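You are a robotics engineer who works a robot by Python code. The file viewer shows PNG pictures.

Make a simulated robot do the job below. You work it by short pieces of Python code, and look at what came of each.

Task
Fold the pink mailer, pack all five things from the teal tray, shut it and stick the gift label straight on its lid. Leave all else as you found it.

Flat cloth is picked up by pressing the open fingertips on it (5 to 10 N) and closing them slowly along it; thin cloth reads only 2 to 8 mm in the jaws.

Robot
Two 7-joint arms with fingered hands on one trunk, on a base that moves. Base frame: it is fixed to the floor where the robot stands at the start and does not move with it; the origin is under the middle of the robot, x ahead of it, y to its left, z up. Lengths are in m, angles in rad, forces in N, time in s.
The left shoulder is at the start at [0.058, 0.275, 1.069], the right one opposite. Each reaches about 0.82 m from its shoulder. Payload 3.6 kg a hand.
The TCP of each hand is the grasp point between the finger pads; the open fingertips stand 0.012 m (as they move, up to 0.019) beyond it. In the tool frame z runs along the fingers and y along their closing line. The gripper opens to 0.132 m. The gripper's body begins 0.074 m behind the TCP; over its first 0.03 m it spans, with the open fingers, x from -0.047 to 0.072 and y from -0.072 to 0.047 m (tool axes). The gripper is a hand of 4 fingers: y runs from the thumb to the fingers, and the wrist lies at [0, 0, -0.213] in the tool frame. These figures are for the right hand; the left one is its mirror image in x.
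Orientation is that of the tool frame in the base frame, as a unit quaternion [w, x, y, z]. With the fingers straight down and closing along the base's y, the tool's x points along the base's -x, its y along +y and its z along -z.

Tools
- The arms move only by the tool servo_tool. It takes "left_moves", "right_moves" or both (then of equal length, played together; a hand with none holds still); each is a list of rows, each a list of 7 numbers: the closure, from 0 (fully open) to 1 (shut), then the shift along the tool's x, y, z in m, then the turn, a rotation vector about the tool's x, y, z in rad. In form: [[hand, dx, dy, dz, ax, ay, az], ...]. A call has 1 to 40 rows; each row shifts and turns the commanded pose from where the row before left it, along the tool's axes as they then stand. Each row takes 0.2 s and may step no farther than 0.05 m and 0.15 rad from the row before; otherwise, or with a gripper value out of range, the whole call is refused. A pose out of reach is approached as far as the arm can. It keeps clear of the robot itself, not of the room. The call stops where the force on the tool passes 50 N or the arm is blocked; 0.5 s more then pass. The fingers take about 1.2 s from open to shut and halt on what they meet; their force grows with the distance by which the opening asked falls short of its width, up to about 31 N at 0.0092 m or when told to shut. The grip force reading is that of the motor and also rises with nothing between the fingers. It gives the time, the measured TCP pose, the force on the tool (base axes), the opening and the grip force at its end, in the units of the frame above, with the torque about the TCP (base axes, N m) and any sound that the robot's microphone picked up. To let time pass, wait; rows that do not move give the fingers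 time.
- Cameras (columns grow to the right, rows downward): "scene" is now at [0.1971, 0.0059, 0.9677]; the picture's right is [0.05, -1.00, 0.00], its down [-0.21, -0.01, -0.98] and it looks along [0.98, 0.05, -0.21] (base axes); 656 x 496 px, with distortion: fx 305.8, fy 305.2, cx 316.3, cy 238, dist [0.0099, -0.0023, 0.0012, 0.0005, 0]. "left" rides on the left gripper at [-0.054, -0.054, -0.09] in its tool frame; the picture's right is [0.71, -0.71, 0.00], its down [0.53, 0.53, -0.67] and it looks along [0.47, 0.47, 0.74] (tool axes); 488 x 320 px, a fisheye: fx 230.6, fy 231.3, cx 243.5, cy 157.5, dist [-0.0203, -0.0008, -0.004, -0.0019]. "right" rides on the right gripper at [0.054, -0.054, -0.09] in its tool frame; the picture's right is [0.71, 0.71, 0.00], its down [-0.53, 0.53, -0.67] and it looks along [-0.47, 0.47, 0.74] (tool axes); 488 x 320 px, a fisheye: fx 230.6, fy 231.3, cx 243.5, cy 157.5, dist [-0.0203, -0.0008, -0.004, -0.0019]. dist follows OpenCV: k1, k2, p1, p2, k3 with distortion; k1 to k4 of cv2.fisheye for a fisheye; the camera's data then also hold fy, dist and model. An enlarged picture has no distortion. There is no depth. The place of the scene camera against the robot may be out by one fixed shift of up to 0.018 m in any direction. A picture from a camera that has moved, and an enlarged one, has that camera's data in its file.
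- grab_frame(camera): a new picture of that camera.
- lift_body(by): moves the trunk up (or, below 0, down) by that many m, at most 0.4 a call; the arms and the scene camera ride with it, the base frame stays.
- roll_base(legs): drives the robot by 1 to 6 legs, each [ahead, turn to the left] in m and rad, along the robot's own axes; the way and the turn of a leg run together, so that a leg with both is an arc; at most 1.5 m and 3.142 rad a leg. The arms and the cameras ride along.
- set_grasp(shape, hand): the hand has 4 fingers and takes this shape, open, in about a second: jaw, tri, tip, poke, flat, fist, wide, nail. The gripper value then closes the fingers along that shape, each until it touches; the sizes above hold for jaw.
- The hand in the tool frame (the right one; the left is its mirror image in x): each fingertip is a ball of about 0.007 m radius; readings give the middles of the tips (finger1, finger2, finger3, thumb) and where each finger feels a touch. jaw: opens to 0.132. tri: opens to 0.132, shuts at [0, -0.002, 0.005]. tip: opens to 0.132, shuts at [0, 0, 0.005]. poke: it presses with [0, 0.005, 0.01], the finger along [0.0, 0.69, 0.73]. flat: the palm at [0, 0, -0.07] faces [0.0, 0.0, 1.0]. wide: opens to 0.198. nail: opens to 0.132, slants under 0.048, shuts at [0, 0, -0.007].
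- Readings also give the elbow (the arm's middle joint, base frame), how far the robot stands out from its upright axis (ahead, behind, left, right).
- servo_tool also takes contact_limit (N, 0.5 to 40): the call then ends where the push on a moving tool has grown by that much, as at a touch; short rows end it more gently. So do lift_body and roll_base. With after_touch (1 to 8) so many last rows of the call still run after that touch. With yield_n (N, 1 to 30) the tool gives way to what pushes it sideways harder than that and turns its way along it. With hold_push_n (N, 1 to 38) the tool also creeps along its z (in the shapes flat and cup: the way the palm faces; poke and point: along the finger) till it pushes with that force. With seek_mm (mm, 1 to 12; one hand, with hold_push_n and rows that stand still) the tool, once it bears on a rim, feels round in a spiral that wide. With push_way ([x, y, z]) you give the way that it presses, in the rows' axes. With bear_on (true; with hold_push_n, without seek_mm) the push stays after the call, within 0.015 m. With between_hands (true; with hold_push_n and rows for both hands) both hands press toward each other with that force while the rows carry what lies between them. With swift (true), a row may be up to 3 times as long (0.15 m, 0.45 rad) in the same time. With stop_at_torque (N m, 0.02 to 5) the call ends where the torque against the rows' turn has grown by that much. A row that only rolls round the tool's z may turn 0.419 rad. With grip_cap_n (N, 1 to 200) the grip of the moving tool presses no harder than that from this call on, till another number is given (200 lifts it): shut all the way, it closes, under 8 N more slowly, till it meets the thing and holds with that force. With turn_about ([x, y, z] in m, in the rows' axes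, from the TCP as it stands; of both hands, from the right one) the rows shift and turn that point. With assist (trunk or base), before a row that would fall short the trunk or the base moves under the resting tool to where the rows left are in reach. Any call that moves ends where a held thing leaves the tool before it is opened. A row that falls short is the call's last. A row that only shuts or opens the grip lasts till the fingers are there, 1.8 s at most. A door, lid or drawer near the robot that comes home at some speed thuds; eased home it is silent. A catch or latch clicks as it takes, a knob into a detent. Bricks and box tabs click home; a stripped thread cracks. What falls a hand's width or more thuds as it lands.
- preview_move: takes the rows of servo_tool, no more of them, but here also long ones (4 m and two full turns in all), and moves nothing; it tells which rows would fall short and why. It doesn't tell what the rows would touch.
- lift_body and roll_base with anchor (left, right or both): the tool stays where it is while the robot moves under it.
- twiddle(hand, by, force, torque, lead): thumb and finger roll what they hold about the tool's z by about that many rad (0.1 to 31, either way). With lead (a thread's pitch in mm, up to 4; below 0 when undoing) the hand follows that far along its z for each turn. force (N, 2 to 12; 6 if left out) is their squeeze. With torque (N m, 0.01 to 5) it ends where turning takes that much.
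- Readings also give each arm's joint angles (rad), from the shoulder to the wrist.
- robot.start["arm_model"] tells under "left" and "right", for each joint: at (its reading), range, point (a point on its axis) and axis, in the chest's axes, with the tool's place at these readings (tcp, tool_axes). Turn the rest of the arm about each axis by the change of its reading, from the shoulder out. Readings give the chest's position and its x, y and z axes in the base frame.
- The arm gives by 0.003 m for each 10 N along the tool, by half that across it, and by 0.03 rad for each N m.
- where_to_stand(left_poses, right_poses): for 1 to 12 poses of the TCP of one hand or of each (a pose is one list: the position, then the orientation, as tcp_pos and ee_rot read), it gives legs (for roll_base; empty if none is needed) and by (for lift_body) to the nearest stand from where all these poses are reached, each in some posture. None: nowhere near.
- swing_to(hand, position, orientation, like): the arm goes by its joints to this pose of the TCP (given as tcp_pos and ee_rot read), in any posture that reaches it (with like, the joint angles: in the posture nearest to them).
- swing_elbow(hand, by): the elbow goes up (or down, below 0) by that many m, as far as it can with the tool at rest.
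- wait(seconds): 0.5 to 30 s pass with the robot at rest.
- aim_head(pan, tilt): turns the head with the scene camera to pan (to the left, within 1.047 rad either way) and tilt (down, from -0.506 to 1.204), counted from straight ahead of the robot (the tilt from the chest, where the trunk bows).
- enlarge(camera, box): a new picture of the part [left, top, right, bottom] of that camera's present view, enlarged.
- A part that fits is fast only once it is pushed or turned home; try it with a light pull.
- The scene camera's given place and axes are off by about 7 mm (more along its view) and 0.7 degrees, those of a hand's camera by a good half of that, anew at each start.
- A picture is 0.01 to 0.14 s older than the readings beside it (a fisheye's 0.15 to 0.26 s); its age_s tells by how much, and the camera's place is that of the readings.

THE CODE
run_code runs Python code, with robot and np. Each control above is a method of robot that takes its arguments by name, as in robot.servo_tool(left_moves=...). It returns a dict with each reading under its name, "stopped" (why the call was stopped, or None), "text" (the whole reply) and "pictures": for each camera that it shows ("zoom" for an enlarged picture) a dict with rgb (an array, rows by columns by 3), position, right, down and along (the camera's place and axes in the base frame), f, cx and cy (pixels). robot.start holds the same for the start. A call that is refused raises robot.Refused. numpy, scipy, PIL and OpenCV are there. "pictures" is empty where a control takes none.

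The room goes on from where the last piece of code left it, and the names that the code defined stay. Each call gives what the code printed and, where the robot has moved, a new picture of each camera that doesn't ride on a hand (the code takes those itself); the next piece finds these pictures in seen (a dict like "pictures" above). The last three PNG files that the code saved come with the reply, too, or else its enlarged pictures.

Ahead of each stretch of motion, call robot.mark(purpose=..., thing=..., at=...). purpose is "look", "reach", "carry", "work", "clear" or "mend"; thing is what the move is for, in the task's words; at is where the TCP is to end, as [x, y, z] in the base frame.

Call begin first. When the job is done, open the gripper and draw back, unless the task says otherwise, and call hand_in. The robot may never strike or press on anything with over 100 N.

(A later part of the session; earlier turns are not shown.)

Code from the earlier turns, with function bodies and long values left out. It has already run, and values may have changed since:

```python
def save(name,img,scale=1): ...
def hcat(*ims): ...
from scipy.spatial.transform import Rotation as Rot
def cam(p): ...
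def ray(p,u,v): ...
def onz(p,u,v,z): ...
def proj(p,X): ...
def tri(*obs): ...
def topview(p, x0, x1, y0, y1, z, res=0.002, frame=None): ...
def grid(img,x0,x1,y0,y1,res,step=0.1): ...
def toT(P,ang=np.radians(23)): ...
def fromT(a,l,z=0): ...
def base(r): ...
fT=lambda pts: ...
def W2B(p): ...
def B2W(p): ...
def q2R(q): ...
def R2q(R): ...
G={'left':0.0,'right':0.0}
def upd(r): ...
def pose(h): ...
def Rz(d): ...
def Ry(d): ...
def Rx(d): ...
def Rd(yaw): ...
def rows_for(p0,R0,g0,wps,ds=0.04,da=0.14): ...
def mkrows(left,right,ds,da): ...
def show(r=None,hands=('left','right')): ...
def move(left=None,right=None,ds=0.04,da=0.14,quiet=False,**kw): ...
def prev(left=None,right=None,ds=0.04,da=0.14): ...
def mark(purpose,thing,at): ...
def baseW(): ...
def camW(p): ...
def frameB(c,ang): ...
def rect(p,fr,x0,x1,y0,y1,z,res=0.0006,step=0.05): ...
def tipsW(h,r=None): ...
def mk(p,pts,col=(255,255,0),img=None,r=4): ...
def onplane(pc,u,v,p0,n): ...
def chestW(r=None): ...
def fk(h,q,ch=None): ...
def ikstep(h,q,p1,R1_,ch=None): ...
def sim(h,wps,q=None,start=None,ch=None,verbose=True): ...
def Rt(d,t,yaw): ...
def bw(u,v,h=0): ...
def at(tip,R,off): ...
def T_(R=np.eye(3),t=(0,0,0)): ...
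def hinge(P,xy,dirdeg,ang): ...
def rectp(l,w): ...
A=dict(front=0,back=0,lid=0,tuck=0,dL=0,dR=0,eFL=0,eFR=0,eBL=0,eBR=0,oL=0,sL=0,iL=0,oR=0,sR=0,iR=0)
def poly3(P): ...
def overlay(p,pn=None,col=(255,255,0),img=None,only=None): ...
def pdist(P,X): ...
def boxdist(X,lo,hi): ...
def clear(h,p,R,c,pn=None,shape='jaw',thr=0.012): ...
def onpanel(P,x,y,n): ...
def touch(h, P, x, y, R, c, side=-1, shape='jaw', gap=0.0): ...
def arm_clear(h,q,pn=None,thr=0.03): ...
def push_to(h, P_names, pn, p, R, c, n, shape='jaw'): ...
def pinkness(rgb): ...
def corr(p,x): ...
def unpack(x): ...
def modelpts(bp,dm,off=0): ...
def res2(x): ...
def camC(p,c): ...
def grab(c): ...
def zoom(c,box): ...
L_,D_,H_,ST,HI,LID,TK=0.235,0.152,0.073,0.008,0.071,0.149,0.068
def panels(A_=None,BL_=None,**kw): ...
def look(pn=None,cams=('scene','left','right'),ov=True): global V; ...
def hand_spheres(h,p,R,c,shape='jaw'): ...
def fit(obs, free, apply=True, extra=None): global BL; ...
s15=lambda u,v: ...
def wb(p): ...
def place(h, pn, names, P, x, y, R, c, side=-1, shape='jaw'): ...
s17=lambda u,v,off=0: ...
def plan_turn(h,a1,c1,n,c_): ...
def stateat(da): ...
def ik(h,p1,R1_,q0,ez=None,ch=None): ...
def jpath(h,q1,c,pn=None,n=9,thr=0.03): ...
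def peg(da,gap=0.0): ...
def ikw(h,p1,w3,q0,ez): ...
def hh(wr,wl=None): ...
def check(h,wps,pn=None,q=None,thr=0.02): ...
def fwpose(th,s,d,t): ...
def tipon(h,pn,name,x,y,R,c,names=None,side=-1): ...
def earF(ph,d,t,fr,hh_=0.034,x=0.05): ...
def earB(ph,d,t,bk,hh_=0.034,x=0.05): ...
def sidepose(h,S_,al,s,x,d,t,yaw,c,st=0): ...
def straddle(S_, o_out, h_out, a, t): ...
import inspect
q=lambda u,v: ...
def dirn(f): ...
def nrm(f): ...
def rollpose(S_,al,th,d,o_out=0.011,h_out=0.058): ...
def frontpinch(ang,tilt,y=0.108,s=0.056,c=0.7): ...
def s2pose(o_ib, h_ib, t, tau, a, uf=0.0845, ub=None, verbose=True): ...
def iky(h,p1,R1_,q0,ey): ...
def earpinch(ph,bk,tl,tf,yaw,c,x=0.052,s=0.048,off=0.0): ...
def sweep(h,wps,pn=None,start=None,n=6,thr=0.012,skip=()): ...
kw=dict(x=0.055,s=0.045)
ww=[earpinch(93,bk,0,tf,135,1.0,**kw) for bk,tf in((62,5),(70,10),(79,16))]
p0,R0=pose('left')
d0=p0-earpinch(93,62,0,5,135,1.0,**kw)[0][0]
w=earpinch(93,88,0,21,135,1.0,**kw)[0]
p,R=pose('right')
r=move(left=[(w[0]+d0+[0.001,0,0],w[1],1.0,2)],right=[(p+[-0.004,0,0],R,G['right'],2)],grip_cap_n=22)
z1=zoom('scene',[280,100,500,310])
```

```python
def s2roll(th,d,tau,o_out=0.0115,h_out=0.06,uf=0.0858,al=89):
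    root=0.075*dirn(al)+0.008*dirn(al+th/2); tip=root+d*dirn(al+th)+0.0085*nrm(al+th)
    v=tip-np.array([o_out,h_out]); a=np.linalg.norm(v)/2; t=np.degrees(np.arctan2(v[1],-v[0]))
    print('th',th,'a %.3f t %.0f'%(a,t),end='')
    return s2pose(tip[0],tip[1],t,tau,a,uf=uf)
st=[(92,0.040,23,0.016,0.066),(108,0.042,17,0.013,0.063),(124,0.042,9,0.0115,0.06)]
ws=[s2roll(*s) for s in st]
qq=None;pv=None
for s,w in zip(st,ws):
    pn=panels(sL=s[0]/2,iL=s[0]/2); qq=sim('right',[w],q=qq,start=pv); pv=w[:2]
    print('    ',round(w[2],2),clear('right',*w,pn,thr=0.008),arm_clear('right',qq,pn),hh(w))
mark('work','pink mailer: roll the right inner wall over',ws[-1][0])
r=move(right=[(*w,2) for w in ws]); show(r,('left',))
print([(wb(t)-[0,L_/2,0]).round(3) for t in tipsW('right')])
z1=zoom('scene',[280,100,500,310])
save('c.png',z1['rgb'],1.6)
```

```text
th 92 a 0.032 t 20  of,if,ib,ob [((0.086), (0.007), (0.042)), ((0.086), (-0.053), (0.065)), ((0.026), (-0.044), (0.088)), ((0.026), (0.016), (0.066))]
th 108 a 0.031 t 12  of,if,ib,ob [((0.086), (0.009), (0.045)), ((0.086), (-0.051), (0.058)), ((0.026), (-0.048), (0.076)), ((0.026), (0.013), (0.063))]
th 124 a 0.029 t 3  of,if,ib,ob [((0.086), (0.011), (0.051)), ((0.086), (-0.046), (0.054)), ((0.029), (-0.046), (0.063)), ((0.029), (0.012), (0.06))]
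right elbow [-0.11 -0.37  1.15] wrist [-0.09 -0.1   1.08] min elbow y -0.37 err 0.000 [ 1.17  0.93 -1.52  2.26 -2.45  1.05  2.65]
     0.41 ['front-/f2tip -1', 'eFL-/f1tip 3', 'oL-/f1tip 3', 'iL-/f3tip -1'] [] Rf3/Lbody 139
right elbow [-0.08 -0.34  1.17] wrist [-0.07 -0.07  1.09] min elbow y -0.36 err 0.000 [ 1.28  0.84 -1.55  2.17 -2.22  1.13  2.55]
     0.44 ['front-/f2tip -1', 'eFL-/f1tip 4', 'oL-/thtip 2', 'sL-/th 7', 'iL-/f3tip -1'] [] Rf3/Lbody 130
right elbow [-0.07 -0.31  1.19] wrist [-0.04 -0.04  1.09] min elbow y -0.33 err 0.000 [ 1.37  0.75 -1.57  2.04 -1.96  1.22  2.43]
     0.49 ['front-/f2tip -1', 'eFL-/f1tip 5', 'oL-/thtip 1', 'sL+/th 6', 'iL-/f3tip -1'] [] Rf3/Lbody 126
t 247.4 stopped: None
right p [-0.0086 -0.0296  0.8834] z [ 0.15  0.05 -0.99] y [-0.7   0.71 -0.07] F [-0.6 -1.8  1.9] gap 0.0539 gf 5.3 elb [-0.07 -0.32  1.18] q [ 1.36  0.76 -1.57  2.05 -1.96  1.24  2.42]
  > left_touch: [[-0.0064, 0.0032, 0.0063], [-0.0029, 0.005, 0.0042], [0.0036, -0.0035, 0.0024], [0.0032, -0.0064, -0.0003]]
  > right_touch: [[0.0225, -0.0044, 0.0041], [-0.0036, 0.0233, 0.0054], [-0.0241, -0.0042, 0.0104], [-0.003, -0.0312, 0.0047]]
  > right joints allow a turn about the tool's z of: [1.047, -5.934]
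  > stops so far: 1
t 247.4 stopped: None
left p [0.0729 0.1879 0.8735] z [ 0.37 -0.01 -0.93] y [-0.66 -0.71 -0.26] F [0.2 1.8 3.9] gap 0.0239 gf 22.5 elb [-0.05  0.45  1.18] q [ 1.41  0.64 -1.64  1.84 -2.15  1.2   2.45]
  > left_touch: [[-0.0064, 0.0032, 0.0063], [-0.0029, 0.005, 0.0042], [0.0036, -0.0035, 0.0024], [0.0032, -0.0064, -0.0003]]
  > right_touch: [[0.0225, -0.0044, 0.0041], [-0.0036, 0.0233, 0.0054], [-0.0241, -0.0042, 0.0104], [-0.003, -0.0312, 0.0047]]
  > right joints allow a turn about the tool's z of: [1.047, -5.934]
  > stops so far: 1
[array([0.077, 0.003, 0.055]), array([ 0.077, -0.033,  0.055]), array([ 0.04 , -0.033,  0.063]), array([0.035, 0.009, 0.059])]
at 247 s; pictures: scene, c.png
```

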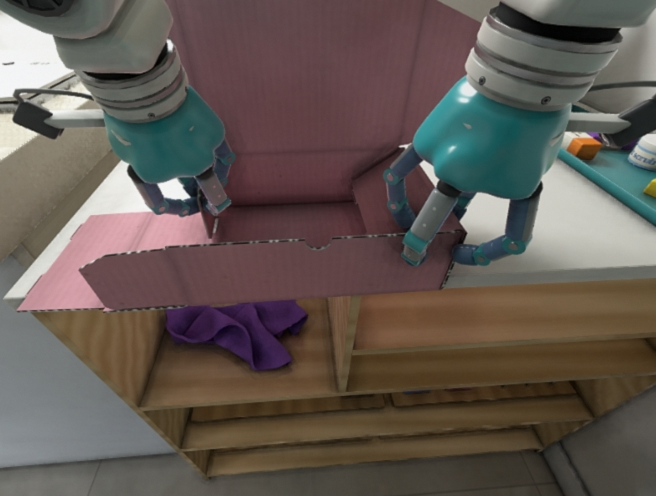

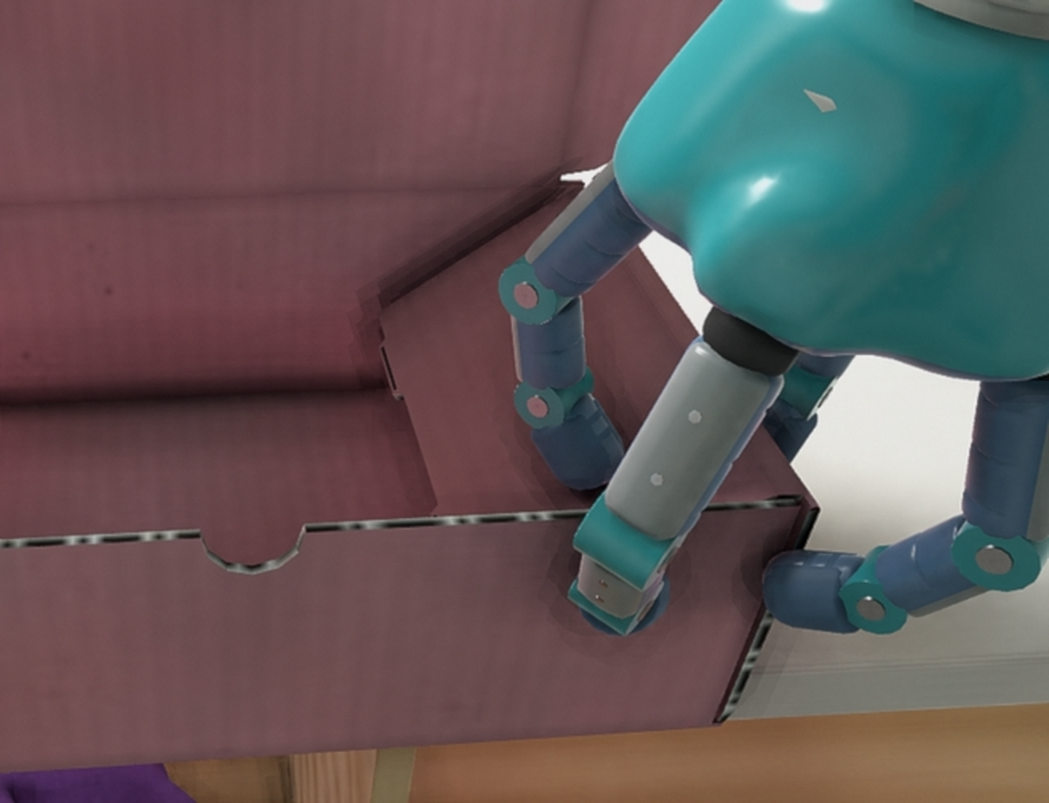

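```python
p,R=pose('right')
R2=Rt(90,0,45); R2=Rot.from_rotvec([0,-np.radians(4),0]).as_matrix()@R2
tg=p+[-0.011,-0.0075,-0.010]
mark('work','pink mailer: press the right inner wall home',tg)
r=move(right=[(p+[-0.005,-0.003,-0.007],R2,0.66,2),(tg,R2,0.8,3)],grip_cap_n=14); show(r,('left',))
print([(wb(t)-[0,L_/2,0]).round(3) for t in tipsW('right')])
z1=zoom('scene',[280,100,500,310])
save('c.png',z1['rgb'],1.6)
V['right']=grab('right');V['left']=grab('left')
save('b.png',hcat(V['left']['rgb'],V['right']['rgb']),1.7)
```

```text
t 249.1 stopped: None
right p [-0.0184 -0.0373  0.8749] z [ 0.07  0.   -1.  ] y [-0.71  0.71 -0.05] F [ 0.3 -2.1  3.2] gap 0.0388 gf 13.9 elb [-0.06 -0.31  1.18] q [ 1.36  0.74 -1.57  2.   -1.87  1.27  2.37]
  > left_touch: [[-0.0058, 0.0029, 0.0055], [-0.0037, 0.0051, 0.0043], [0.0039, -0.0029, 0.0035], [0.0029, -0.007, -0.0012]]
  > right_touch: [[0.0087, -0.0032, 0.0017], [-0.0041, 0.0111, 0.003], [-0.0152, -0.0046, 0.0097], [-0.0029, -0.0208, 0.0026]]
  > right joints allow a turn about the tool's z of: [0.698, -5.411]
  > stops so far: 1
t 249.1 stopped: None
left p [0.0728 0.1879 0.8734] z [ 0.37 -0.01 -0.93] y [-0.66 -0.71 -0.26] F [0.4 1.7 3.5] gap 0.0239 gf 21.7 elb [-0.05  0.45  1.18] q [ 1.41  0.64 -1.64  1.84 -2.15  1.2   2.45]
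  > left_touch: [[-0.0058, 0.0029, 0.0055], [-0.0037, 0.0051, 0.0043], [0.0039, -0.0029, 0.0035], [0.0029, -0.007, -0.0012]]
  > right_touch: [[0.0087, -0.0032, 0.0017], [-0.0041, 0.0111, 0.003], [-0.0152, -0.0046, 0.0097], [-0.0029, -0.0208, 0.0026]]
  > right joints allow a turn about the tool's z of: [0.698, -5.411]
  > stops so far: 1
[array([0.078, 0.002, 0.051]), array([ 0.078, -0.017,  0.051]), array([ 0.057, -0.019,  0.052]), array([0.051, 0.009, 0.05 ])]
at 249 s; pictures: scene, c.png, b.png
```

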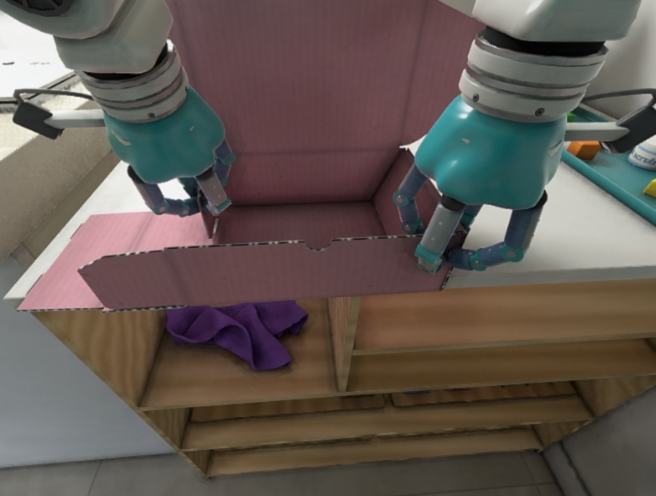

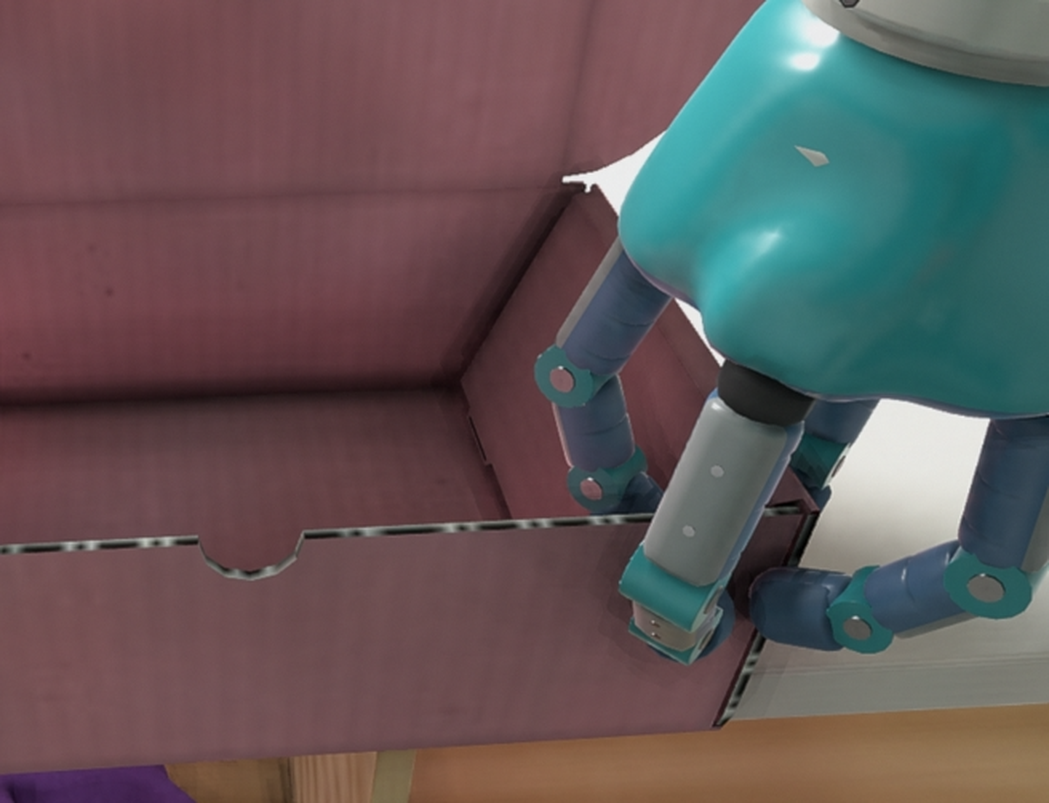

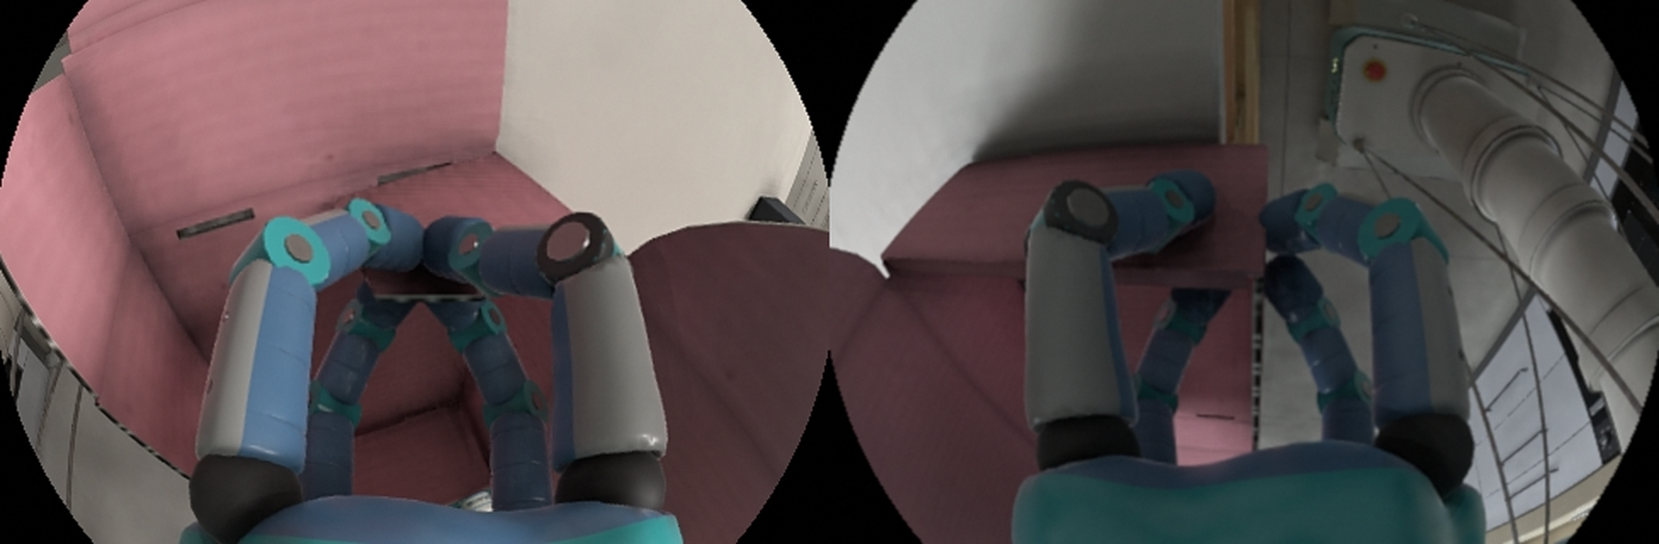

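```python
z1=zoom('scene',[350,135,440,240])
save('c.png',z1['rgb'],1.6)
z3=zoom('left',[200,225,300,290])
save('b.png',z3['rgb'],1.6)
print(r['text'])
```

```text
time: 249.1
left_tcp_pos: [1.2132, 0.1608, 0.8734]
left_ee_rot: [-0.156, 0.188, 0.964, -0.102]
left_ft_force: [0.3, -1.7, 3.5]
left_torque: [-0.06, 0.13, 0.05]
left_finger_gap: 0.0239
left_finger_force: 21.7
left_shape: jaw
left_fingertips: [[-0.0088, -0.0006, 0.0013], [-0.0001, 0.0081, -0.0006], [0.0068, 0.0, -0.0008], [-0.001, -0.0086, -0.0015]]
left_touch: [[-0.0058, 0.0029, 0.0055], [-0.0037, 0.0051, 0.0043], [0.0039, -0.0029, 0.0035], [0.0029, -0.007, -0.0012]]
left_joint angles: [1.407, 0.637, -1.637, 1.838, -2.152, 1.199, 2.454]
left_elbow: [1.4272, -0.0363, 1.1834]
right_tcp_pos: [1.2092, 0.4038, 0.8749]
right_ee_rot: [-0.006, 0.829, 0.559, -0.033]
right_ft_force: [-1.1, 1.8, 3.2]
right_torque: [-0.02, 0.03, -0.02]
right_finger_gap: 0.0388
right_finger_force: 13.9
right_shape: jaw
right_fingertips: [[0.0137, 0.0005, 0.0002], [0.0, 0.0135, 0.0003], [-0.0164, -0.0001, 0.001], [-0.0002, -0.024, 0.0032]]
right_touch: [[0.0087, -0.0032, 0.0017], [-0.0041, 0.0111, 0.003], [-0.0152, -0.0046, 0.0097], [-0.0029, -0.0208, 0.0026]]
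right_joint angles: [1.36, 0.738, -1.574, 2.002, -1.869, 1.267, 2.367]
right_elbow: [1.1441, 0.6722, 1.1835]
right joints allow a turn about the tool's z of: [0.698, -5.411]
trunk travel left (down, up): [-0.474, 0.201]
robot x, y, heading: [1.6035, 0.433, -2.75]
stands out: [0.494, 0.258, 0.431, 0.464]
chest position: [1.6002, 0.4302, 1.1979]
chest axes: [[-0.9238, -0.3825, -0.0153], [0.3825, -0.9239, 0.0001], [-0.0141, -0.0057, 0.9999]]
head pan, tilt: [-0.051, 0.721]
stops so far: 1
at 249 s; pictures: c.png, b.png
```

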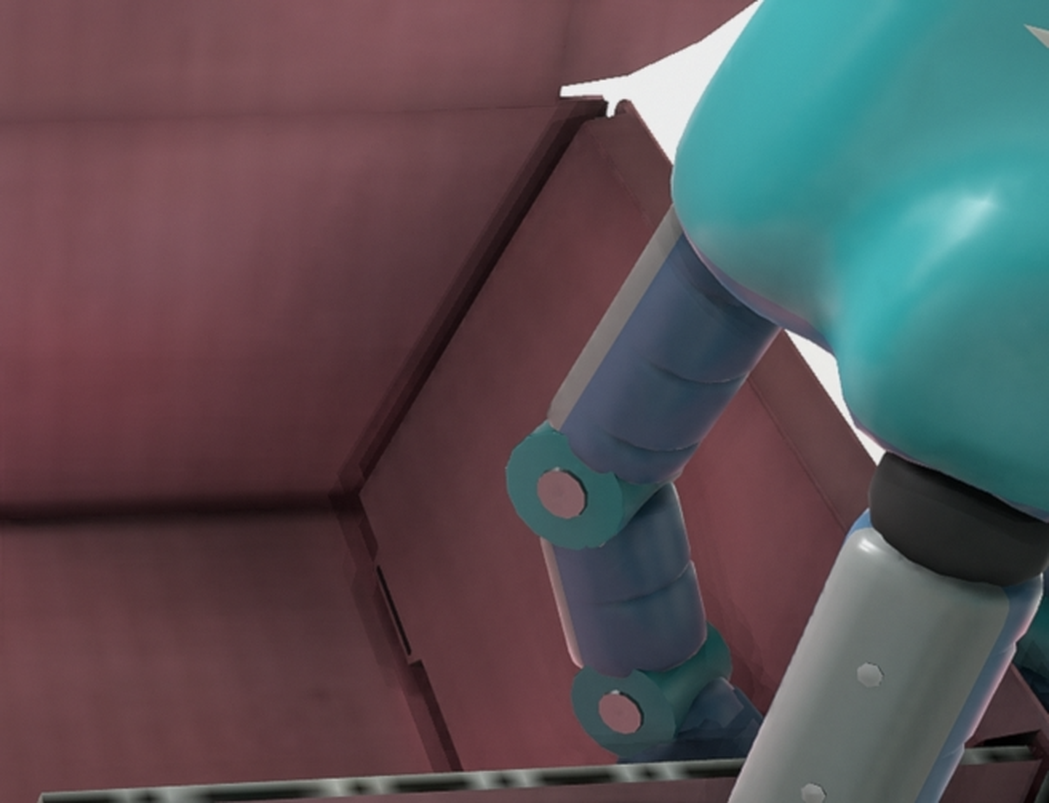

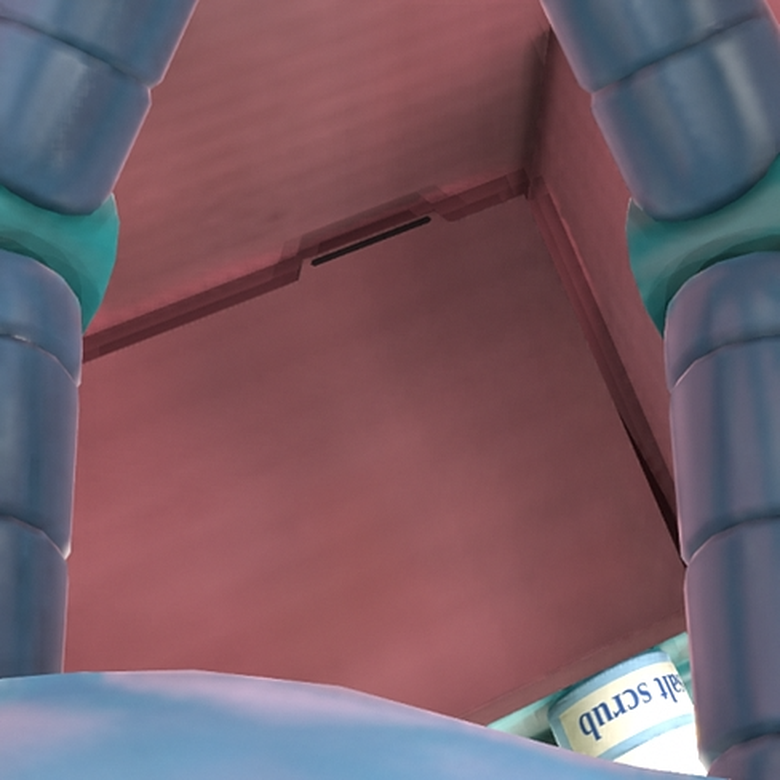

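```python
p,R=pose('right')
mark('work','pink mailer: press the right inner wall home',p+[0,-0.001,-0.008])
r=move(right=[(p+[-0.001,-0.001,-0.008],R,0.8,2),(p+[-0.001,-0.001,-0.008],R,1.0,1),(p+[-0.001,-0.001,-0.008],R,1.0,2)],grip_cap_n=200); show(r,('left',))
print([(wb(t)-[0,L_/2,0]).round(3) for t in tipsW('right')])
z1=zoom('scene',[350,135,440,240])
save('c.png',z1['rgb'],1.6)
z3=zoom('left',[200,225,300,290])
save('b.png',z3['rgb'],1.6)
```

```text
t 250.4 stopped: None
right p [-0.0202 -0.0373  0.8753] z [ 0.08  0.01 -1.  ] y [-0.71  0.7  -0.05] F [-2.1 -6.3 17. ] gap 0.0346 gf 31.4 elb [-0.06 -0.31  1.18] q [ 1.35  0.74 -1.58  2.01 -1.89  1.26  2.37]
  > left_touch: [[-0.0059, 0.0027, 0.0056], [-0.0026, 0.0048, 0.0044], [0.0042, -0.0027, 0.0026], [0.0028, -0.0067, -0.0003]]
  > right_touch: [[0.0072, -0.0029, 0.0046], [-0.0039, 0.0079, 0.0063], [-0.0141, -0.0038, 0.0085], [-0.0018, -0.0191, 0.0022]]
  > right joints allow a turn about the tool's z of: [0.698, -5.411]
  > stops so far: 1
t 250.4 stopped: None
left p [0.0727 0.1882 0.8731] z [ 0.37 -0.   -0.93] y [-0.66 -0.71 -0.26] F [2.  1.1 2.6] gap 0.0239 gf 21.9 elb [-0.05  0.45  1.18] q [ 1.4   0.64 -1.64  1.84 -2.15  1.2   2.45]
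  > left_touch: [[-0.0059, 0.0027, 0.0056], [-0.0026, 0.0048, 0.0044], [0.0042, -0.0027, 0.0026], [0.0028, -0.0067, -0.0003]]
  > right_touch: [[0.0072, -0.0029, 0.0046], [-0.0039, 0.0079, 0.0063], [-0.0141, -0.0038, 0.0085], [-0.0018, -0.0191, 0.0022]]
  > right joints allow a turn about the tool's z of: [0.698, -5.411]
  > stops so far: 1
[array([ 0.076, -0.001,  0.052]), array([ 0.077, -0.014,  0.052]), array([ 0.059, -0.019,  0.052]), array([0.055, 0.008, 0.05 ])]
at 250 s; pictures: scene, c.png, b.png
```

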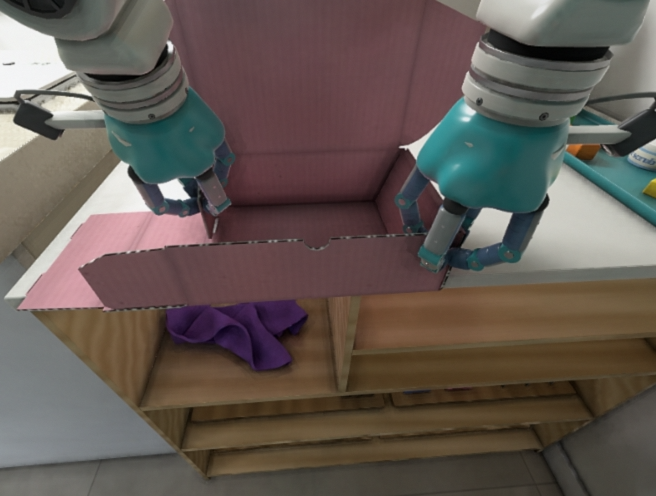

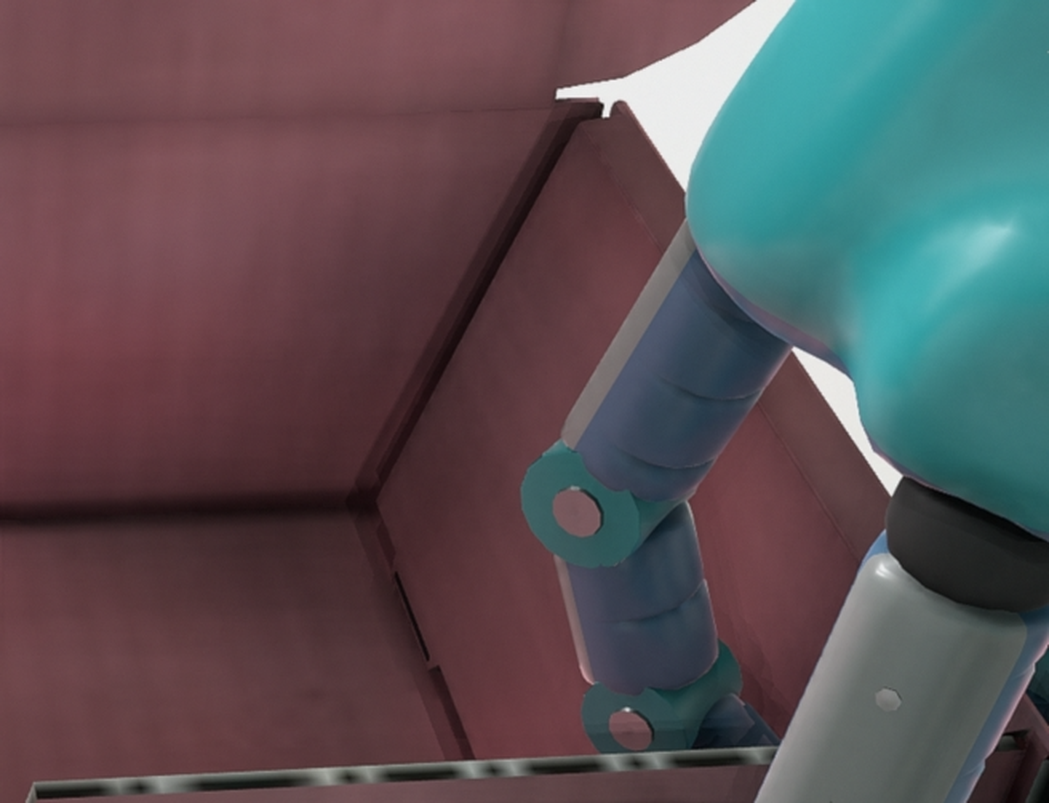

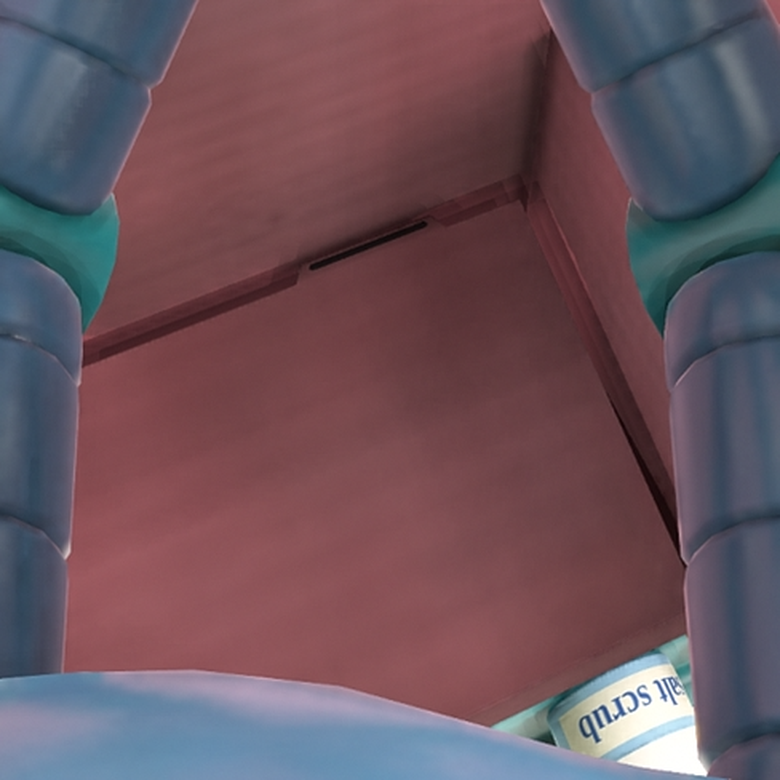

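```python
p,R=pose('right')
tg=p+[0,-0.002,-0.019]
mark('work','pink mailer: press the right inner wall home',tg+[0,0,-0.008])
r=move(right=[(p,R,1.0,2),(tg,R,1.0,4)],grip_cap_n=7)
print([(wb(t)-[0,L_/2,0]).round(3) for t in tipsW('right')])
z1=zoom('scene',[350,135,440,240])
save('c.png',z1['rgb'],1.6)
```

```text
t 252.1 stopped: None
right p [-0.0211 -0.0357  0.8576] z [ 0.09  0.01 -1.  ] y [-0.71  0.7  -0.05] F [-3.   0.4 19.5] gap 0.0366 gf 7.4 elb [-0.07 -0.31  1.17] q [ 1.32  0.73 -1.59  2.   -1.94  1.24  2.38]
  > left_touch: [[-0.0062, 0.0026, 0.0062], [-0.0028, 0.0051, 0.0041], [0.0038, -0.0035, 0.0031], [0.0032, -0.0071, 0.0004]]
  > right_touch: [-, -, [-0.0194, -0.0037, 0.0103], [-0.0027, -0.0221, 0.0043]]
  > right joints allow a turn about the tool's z of: [0.698, -5.585]
  > stops so far: 1
[array([ 0.079, -0.001,  0.033]), array([ 0.079, -0.018,  0.033]), array([ 0.056, -0.024,  0.033]), array([0.054, 0.008, 0.033])]
at 252 s; pictures: scene, c.png
```

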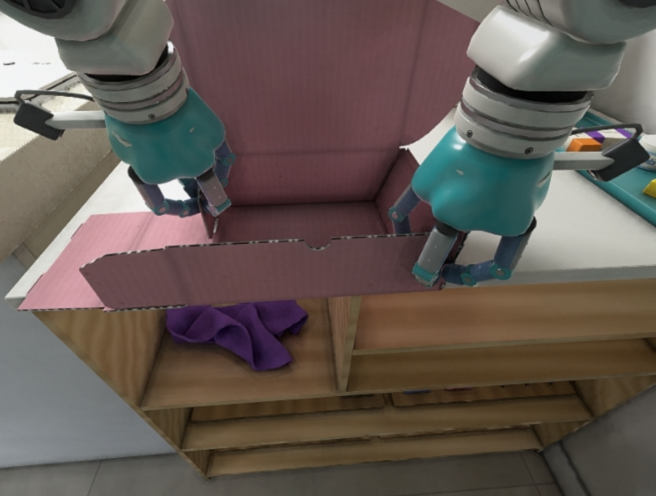

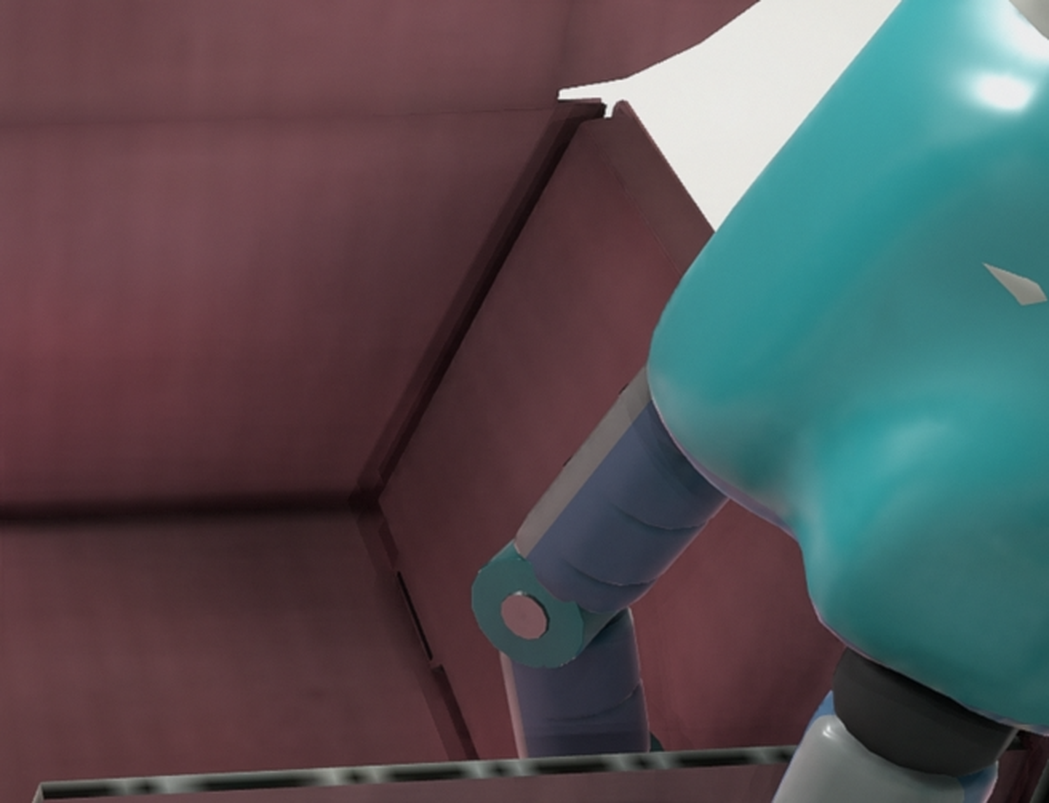

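```python
p,R=pose('right')
tg=p+[0,-0.001,0.008]
r=move(right=[(tg,R,1.0,2),(tg,R,1.0,5)],grip_cap_n=200); show(r,('left',))
print([(wb(t)-[0,L_/2,0]).round(3) for t in tipsW('right')])
z1=zoom('scene',[350,135,440,240])
save('c.png',z1['rgb'],1.6)
z3=zoom('left',[200,225,300,290])
save('b.png',z3['rgb'],1.6)
```

```text
t 253.6 stopped: None
right p [-0.0214 -0.0386  0.8574] z [ 0.08  0.01 -1.  ] y [-0.71  0.7  -0.05] F [-1.6  1.2  4.4] gap 0.0348 gf 31.2 elb [-0.07 -0.31  1.17] q [ 1.32  0.74 -1.59  2.   -1.92  1.24  2.37]
  > left_touch: [[-0.0067, 0.0026, 0.0055], [-0.0028, 0.0052, 0.0042], [0.0038, -0.0035, 0.0025], [0.0033, -0.0076, -0.0001]]
  > right_touch: [[0.0025, -0.0005, 0.0011], [-0.0006, 0.0029, 0.0021], [-0.0189, -0.0036, 0.0094], [-0.0021, -0.0197, 0.003]]
  > right joints allow a turn about the tool's z of: [0.698, -5.585]
  > stops so far: 1
t 253.6 stopped: None
left p [0.0732 0.1876 0.8739] z [ 0.36 -0.01 -0.93] y [-0.66 -0.71 -0.25] F [0.2 1.  3.3] gap 0.0239 gf 21.9 elb [-0.05  0.45  1.18] q [ 1.41  0.64 -1.64  1.84 -2.15  1.2   2.45]
  > left_touch: [[-0.0067, 0.0026, 0.0055], [-0.0028, 0.0052, 0.0042], [0.0038, -0.0035, 0.0025], [0.0033, -0.0076, -0.0001]]
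  > right_touch: [[0.0025, -0.0005, 0.0011], [-0.0006, 0.0029, 0.0021], [-0.0189, -0.0036, 0.0094], [-0.0021, -0.0197, 0.003]]
  > right joints allow a turn about the tool's z of: [0.698, -5.585]
  > stops so far: 1
[array([ 0.076, -0.001,  0.036]), array([ 0.076, -0.01 ,  0.036]), array([ 0.057, -0.021,  0.034]), array([0.054, 0.01 , 0.033])]
at 254 s; pictures: scene, c.png, b.png
```

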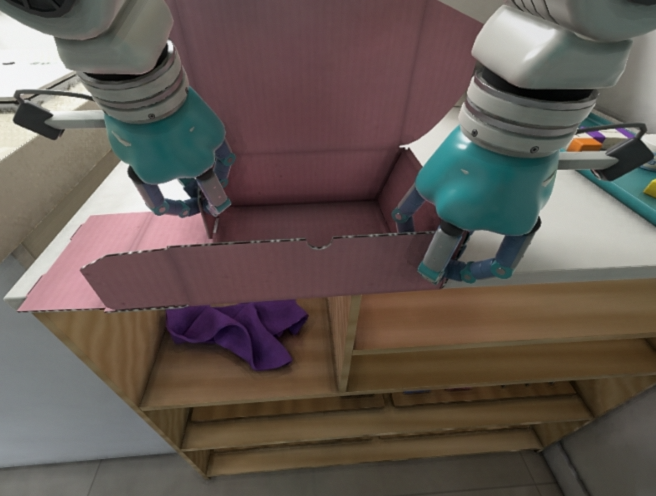

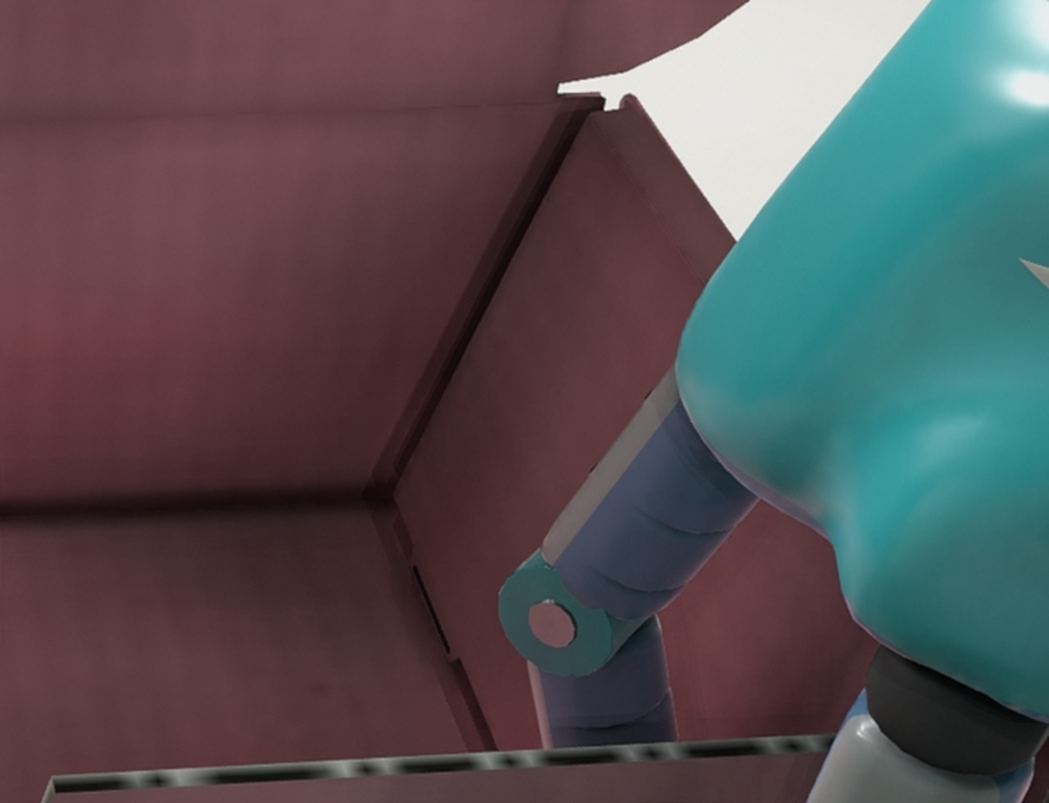

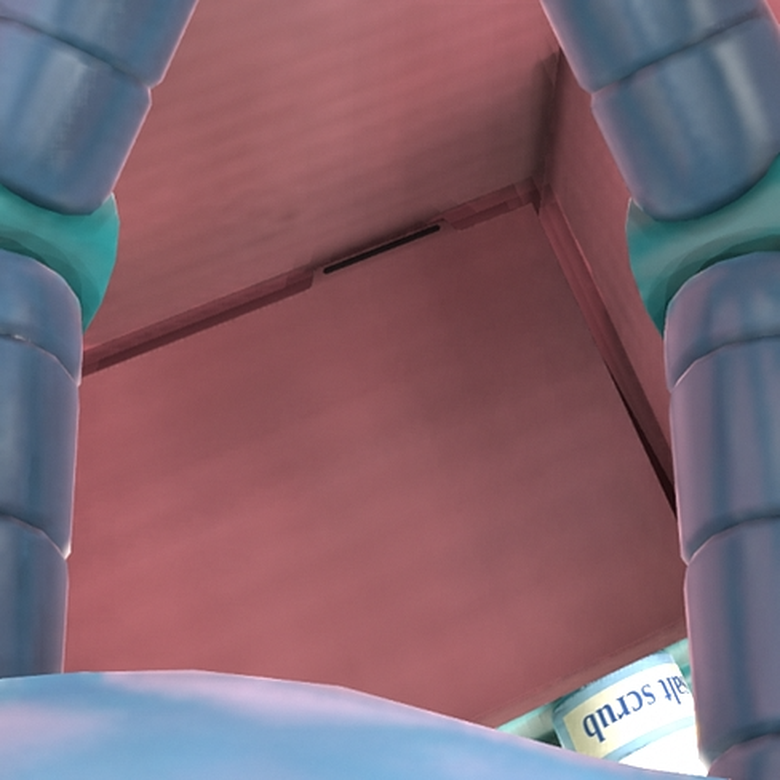

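```python
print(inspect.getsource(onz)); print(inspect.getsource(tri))
for uv in [(416,568),(450,655),(396,497)]: print('scene tab',onz(z1,q(*uv),0.8235))
for uv in [(325,268),(438,226)]: print('left tab',onz(z3,q(*uv),0.8235))
look(panels(sL=80,iL=85))
z4=zoom('left',[80,70,310,170]); save('c.png',z4['rgb'],1.6)
```

```text
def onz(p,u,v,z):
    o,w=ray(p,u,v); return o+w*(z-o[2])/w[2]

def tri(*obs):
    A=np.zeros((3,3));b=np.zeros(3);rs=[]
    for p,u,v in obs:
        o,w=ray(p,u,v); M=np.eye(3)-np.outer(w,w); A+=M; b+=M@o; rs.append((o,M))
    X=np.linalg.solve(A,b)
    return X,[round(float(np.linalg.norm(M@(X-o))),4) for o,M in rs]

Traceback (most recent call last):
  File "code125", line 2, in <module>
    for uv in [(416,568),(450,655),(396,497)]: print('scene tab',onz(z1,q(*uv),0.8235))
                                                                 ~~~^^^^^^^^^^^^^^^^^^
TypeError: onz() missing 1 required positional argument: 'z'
at 254 s; pictures: none, as the robot has not moved
```

```python
for uv in [(416,568),(450,655),(396,497)]: print('scene tab',onz(z1,*q(*uv),0.8235))
for uv in [(325,268),(438,226)]: print('left tab',onz(z3,*q(*uv),0.8235))
look(panels(sL=80,iL=85))
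z4=zoom('left',[80,70,310,170]); save('c.png',z4['rgb'],1.6)
```

```text
scene tab [ 0.1109 -0.0176  0.8235]
scene tab [ 0.0872 -0.018   0.8235]
scene tab [ 0.1318 -0.0186  0.8235]
left tab [ 0.0887 -0.026   0.8235]
left tab [ 0.1125 -0.0259  0.8235]
at 254 s; pictures: a.png, b.png, c.png
```

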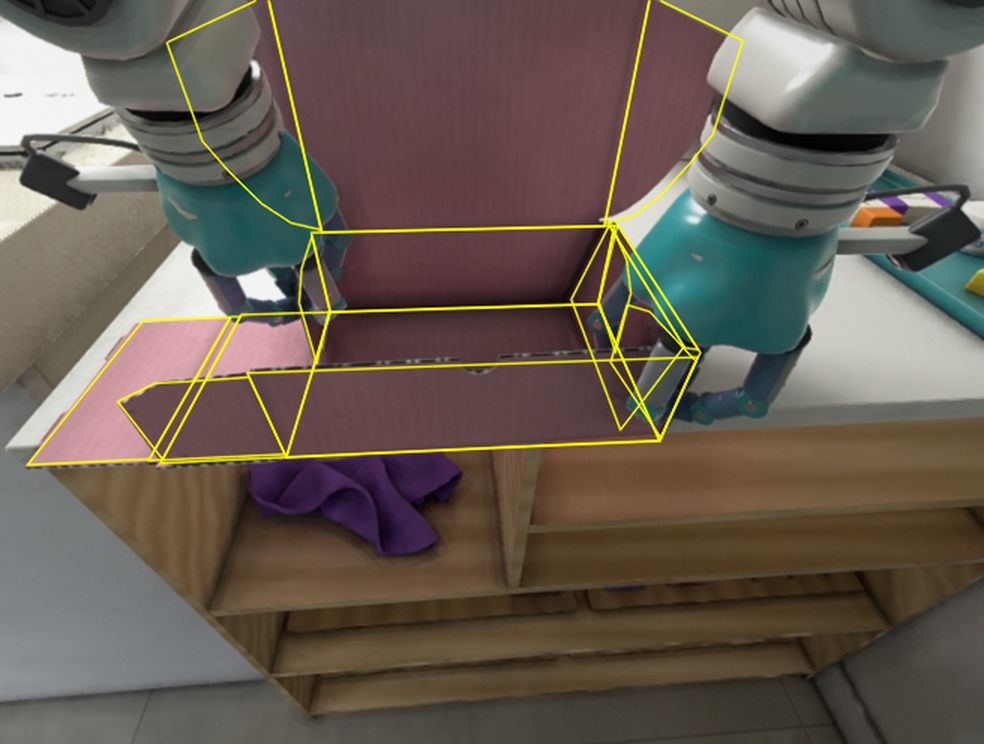

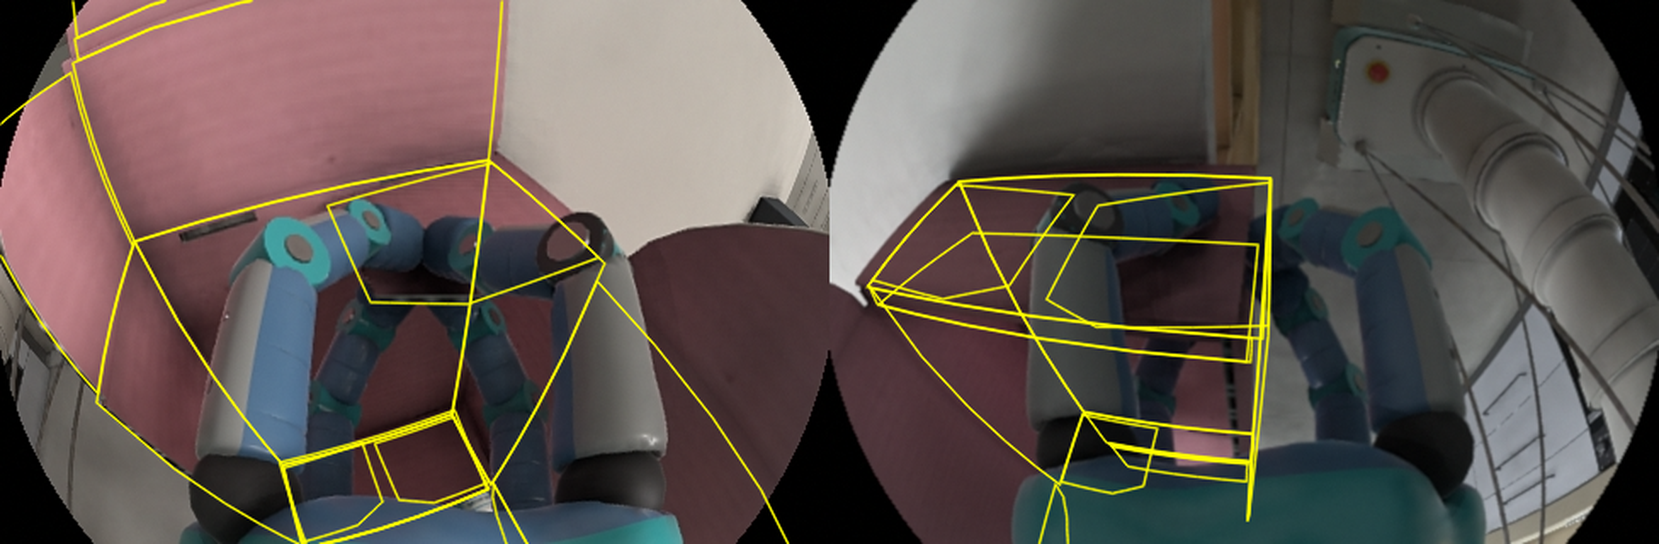

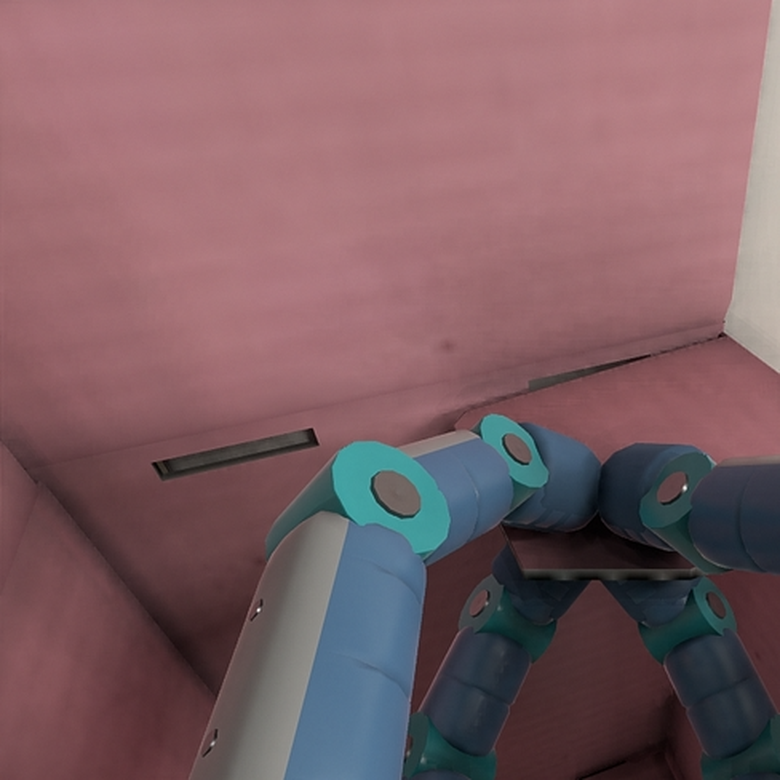

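```python
p,R=pose('right')
def rollx(p,R,deg,piv):
    Q=Rot.from_rotvec([np.radians(deg),0,0]).as_matrix(); return piv+Q@(p-piv),Q@R
piv=p+R[:,2]*0.002
w1_=rollx(p,R,7,piv); w2_=rollx(p,R,14,piv)
print((w2_[1][:,2]).round(2), clear('right',w2_[0],w2_[1],0.78,panels(sL=80,iL=86),thr=0.004))
r=move(right=[(w1_[0]+[0,0,0.001],w1_[1],1.0,3),(w2_[0]+[0,0,0.002],w2_[1],1.0,3),(w2_[0]+[0,0,0.002],w2_[1],1.0,2)]); show(r,('left',))
print([(wb(t)-[0,L_/2,0]).round(3) for t in tipsW('right')])
z1=zoom('scene',[350,135,440,240])
save('c.png',z1['rgb'],1.6)
z3=zoom('left',[200,225,300,290])
save('b.png',z3['rgb'],1.6)
```

```text
[ 0.08  0.25 -0.96] ['front-/f2tip 0', 'eFL-/thtip 2', 'oL-/thtip -2', 'iL-/f3tip -6']
t 255.5 stopped: None
right p [-0.0202 -0.0417  0.8579] z [ 0.08  0.24 -0.97] y [-0.71  0.7   0.12] F [-0.6 -2.   0.9] gap 0.034 gf 31.3 elb [-0.1  -0.36  1.16] q [ 1.23  0.88 -1.55  2.05 -1.94  1.01  2.28]
  > left_touch: [[-0.0061, 0.0039, 0.0062], [-0.0027, 0.0048, 0.004], [0.0039, -0.0029, 0.0034], [0.0027, -0.0075, 0.0002]]
  > right_touch: [-, -, [-0.014, -0.0039, 0.0072], [-0.0032, -0.02, 0.0056]]
  > right joints allow a turn about the tool's z of: [1.396, -6.283]
  > stops so far: 1
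t 255.5 stopped: None
left p [0.0725 0.1877 0.8729] z [ 0.36 -0.01 -0.93] y [-0.66 -0.71 -0.25] F [-0.3  0.5  3.4] gap 0.0239 gf 22.1 elb [-0.05  0.45  1.18] q [ 1.4   0.64 -1.64  1.83 -2.15  1.2   2.45]
  > left_touch: [[-0.0061, 0.0039, 0.0062], [-0.0027, 0.0048, 0.004], [0.0039, -0.0029, 0.0034], [0.0027, -0.0075, 0.0002]]
  > right_touch: [-, -, [-0.014, -0.0039, 0.0072], [-0.0032, -0.02, 0.0056]]
  > right joints allow a turn about the tool's z of: [1.396, -6.283]
  > stops so far: 1
[array([0.074, 0.001, 0.037]), array([ 0.075, -0.007,  0.037]), array([ 0.058, -0.015,  0.037]), array([0.055, 0.011, 0.031])]
at 256 s; pictures: scene, c.png, b.png
```

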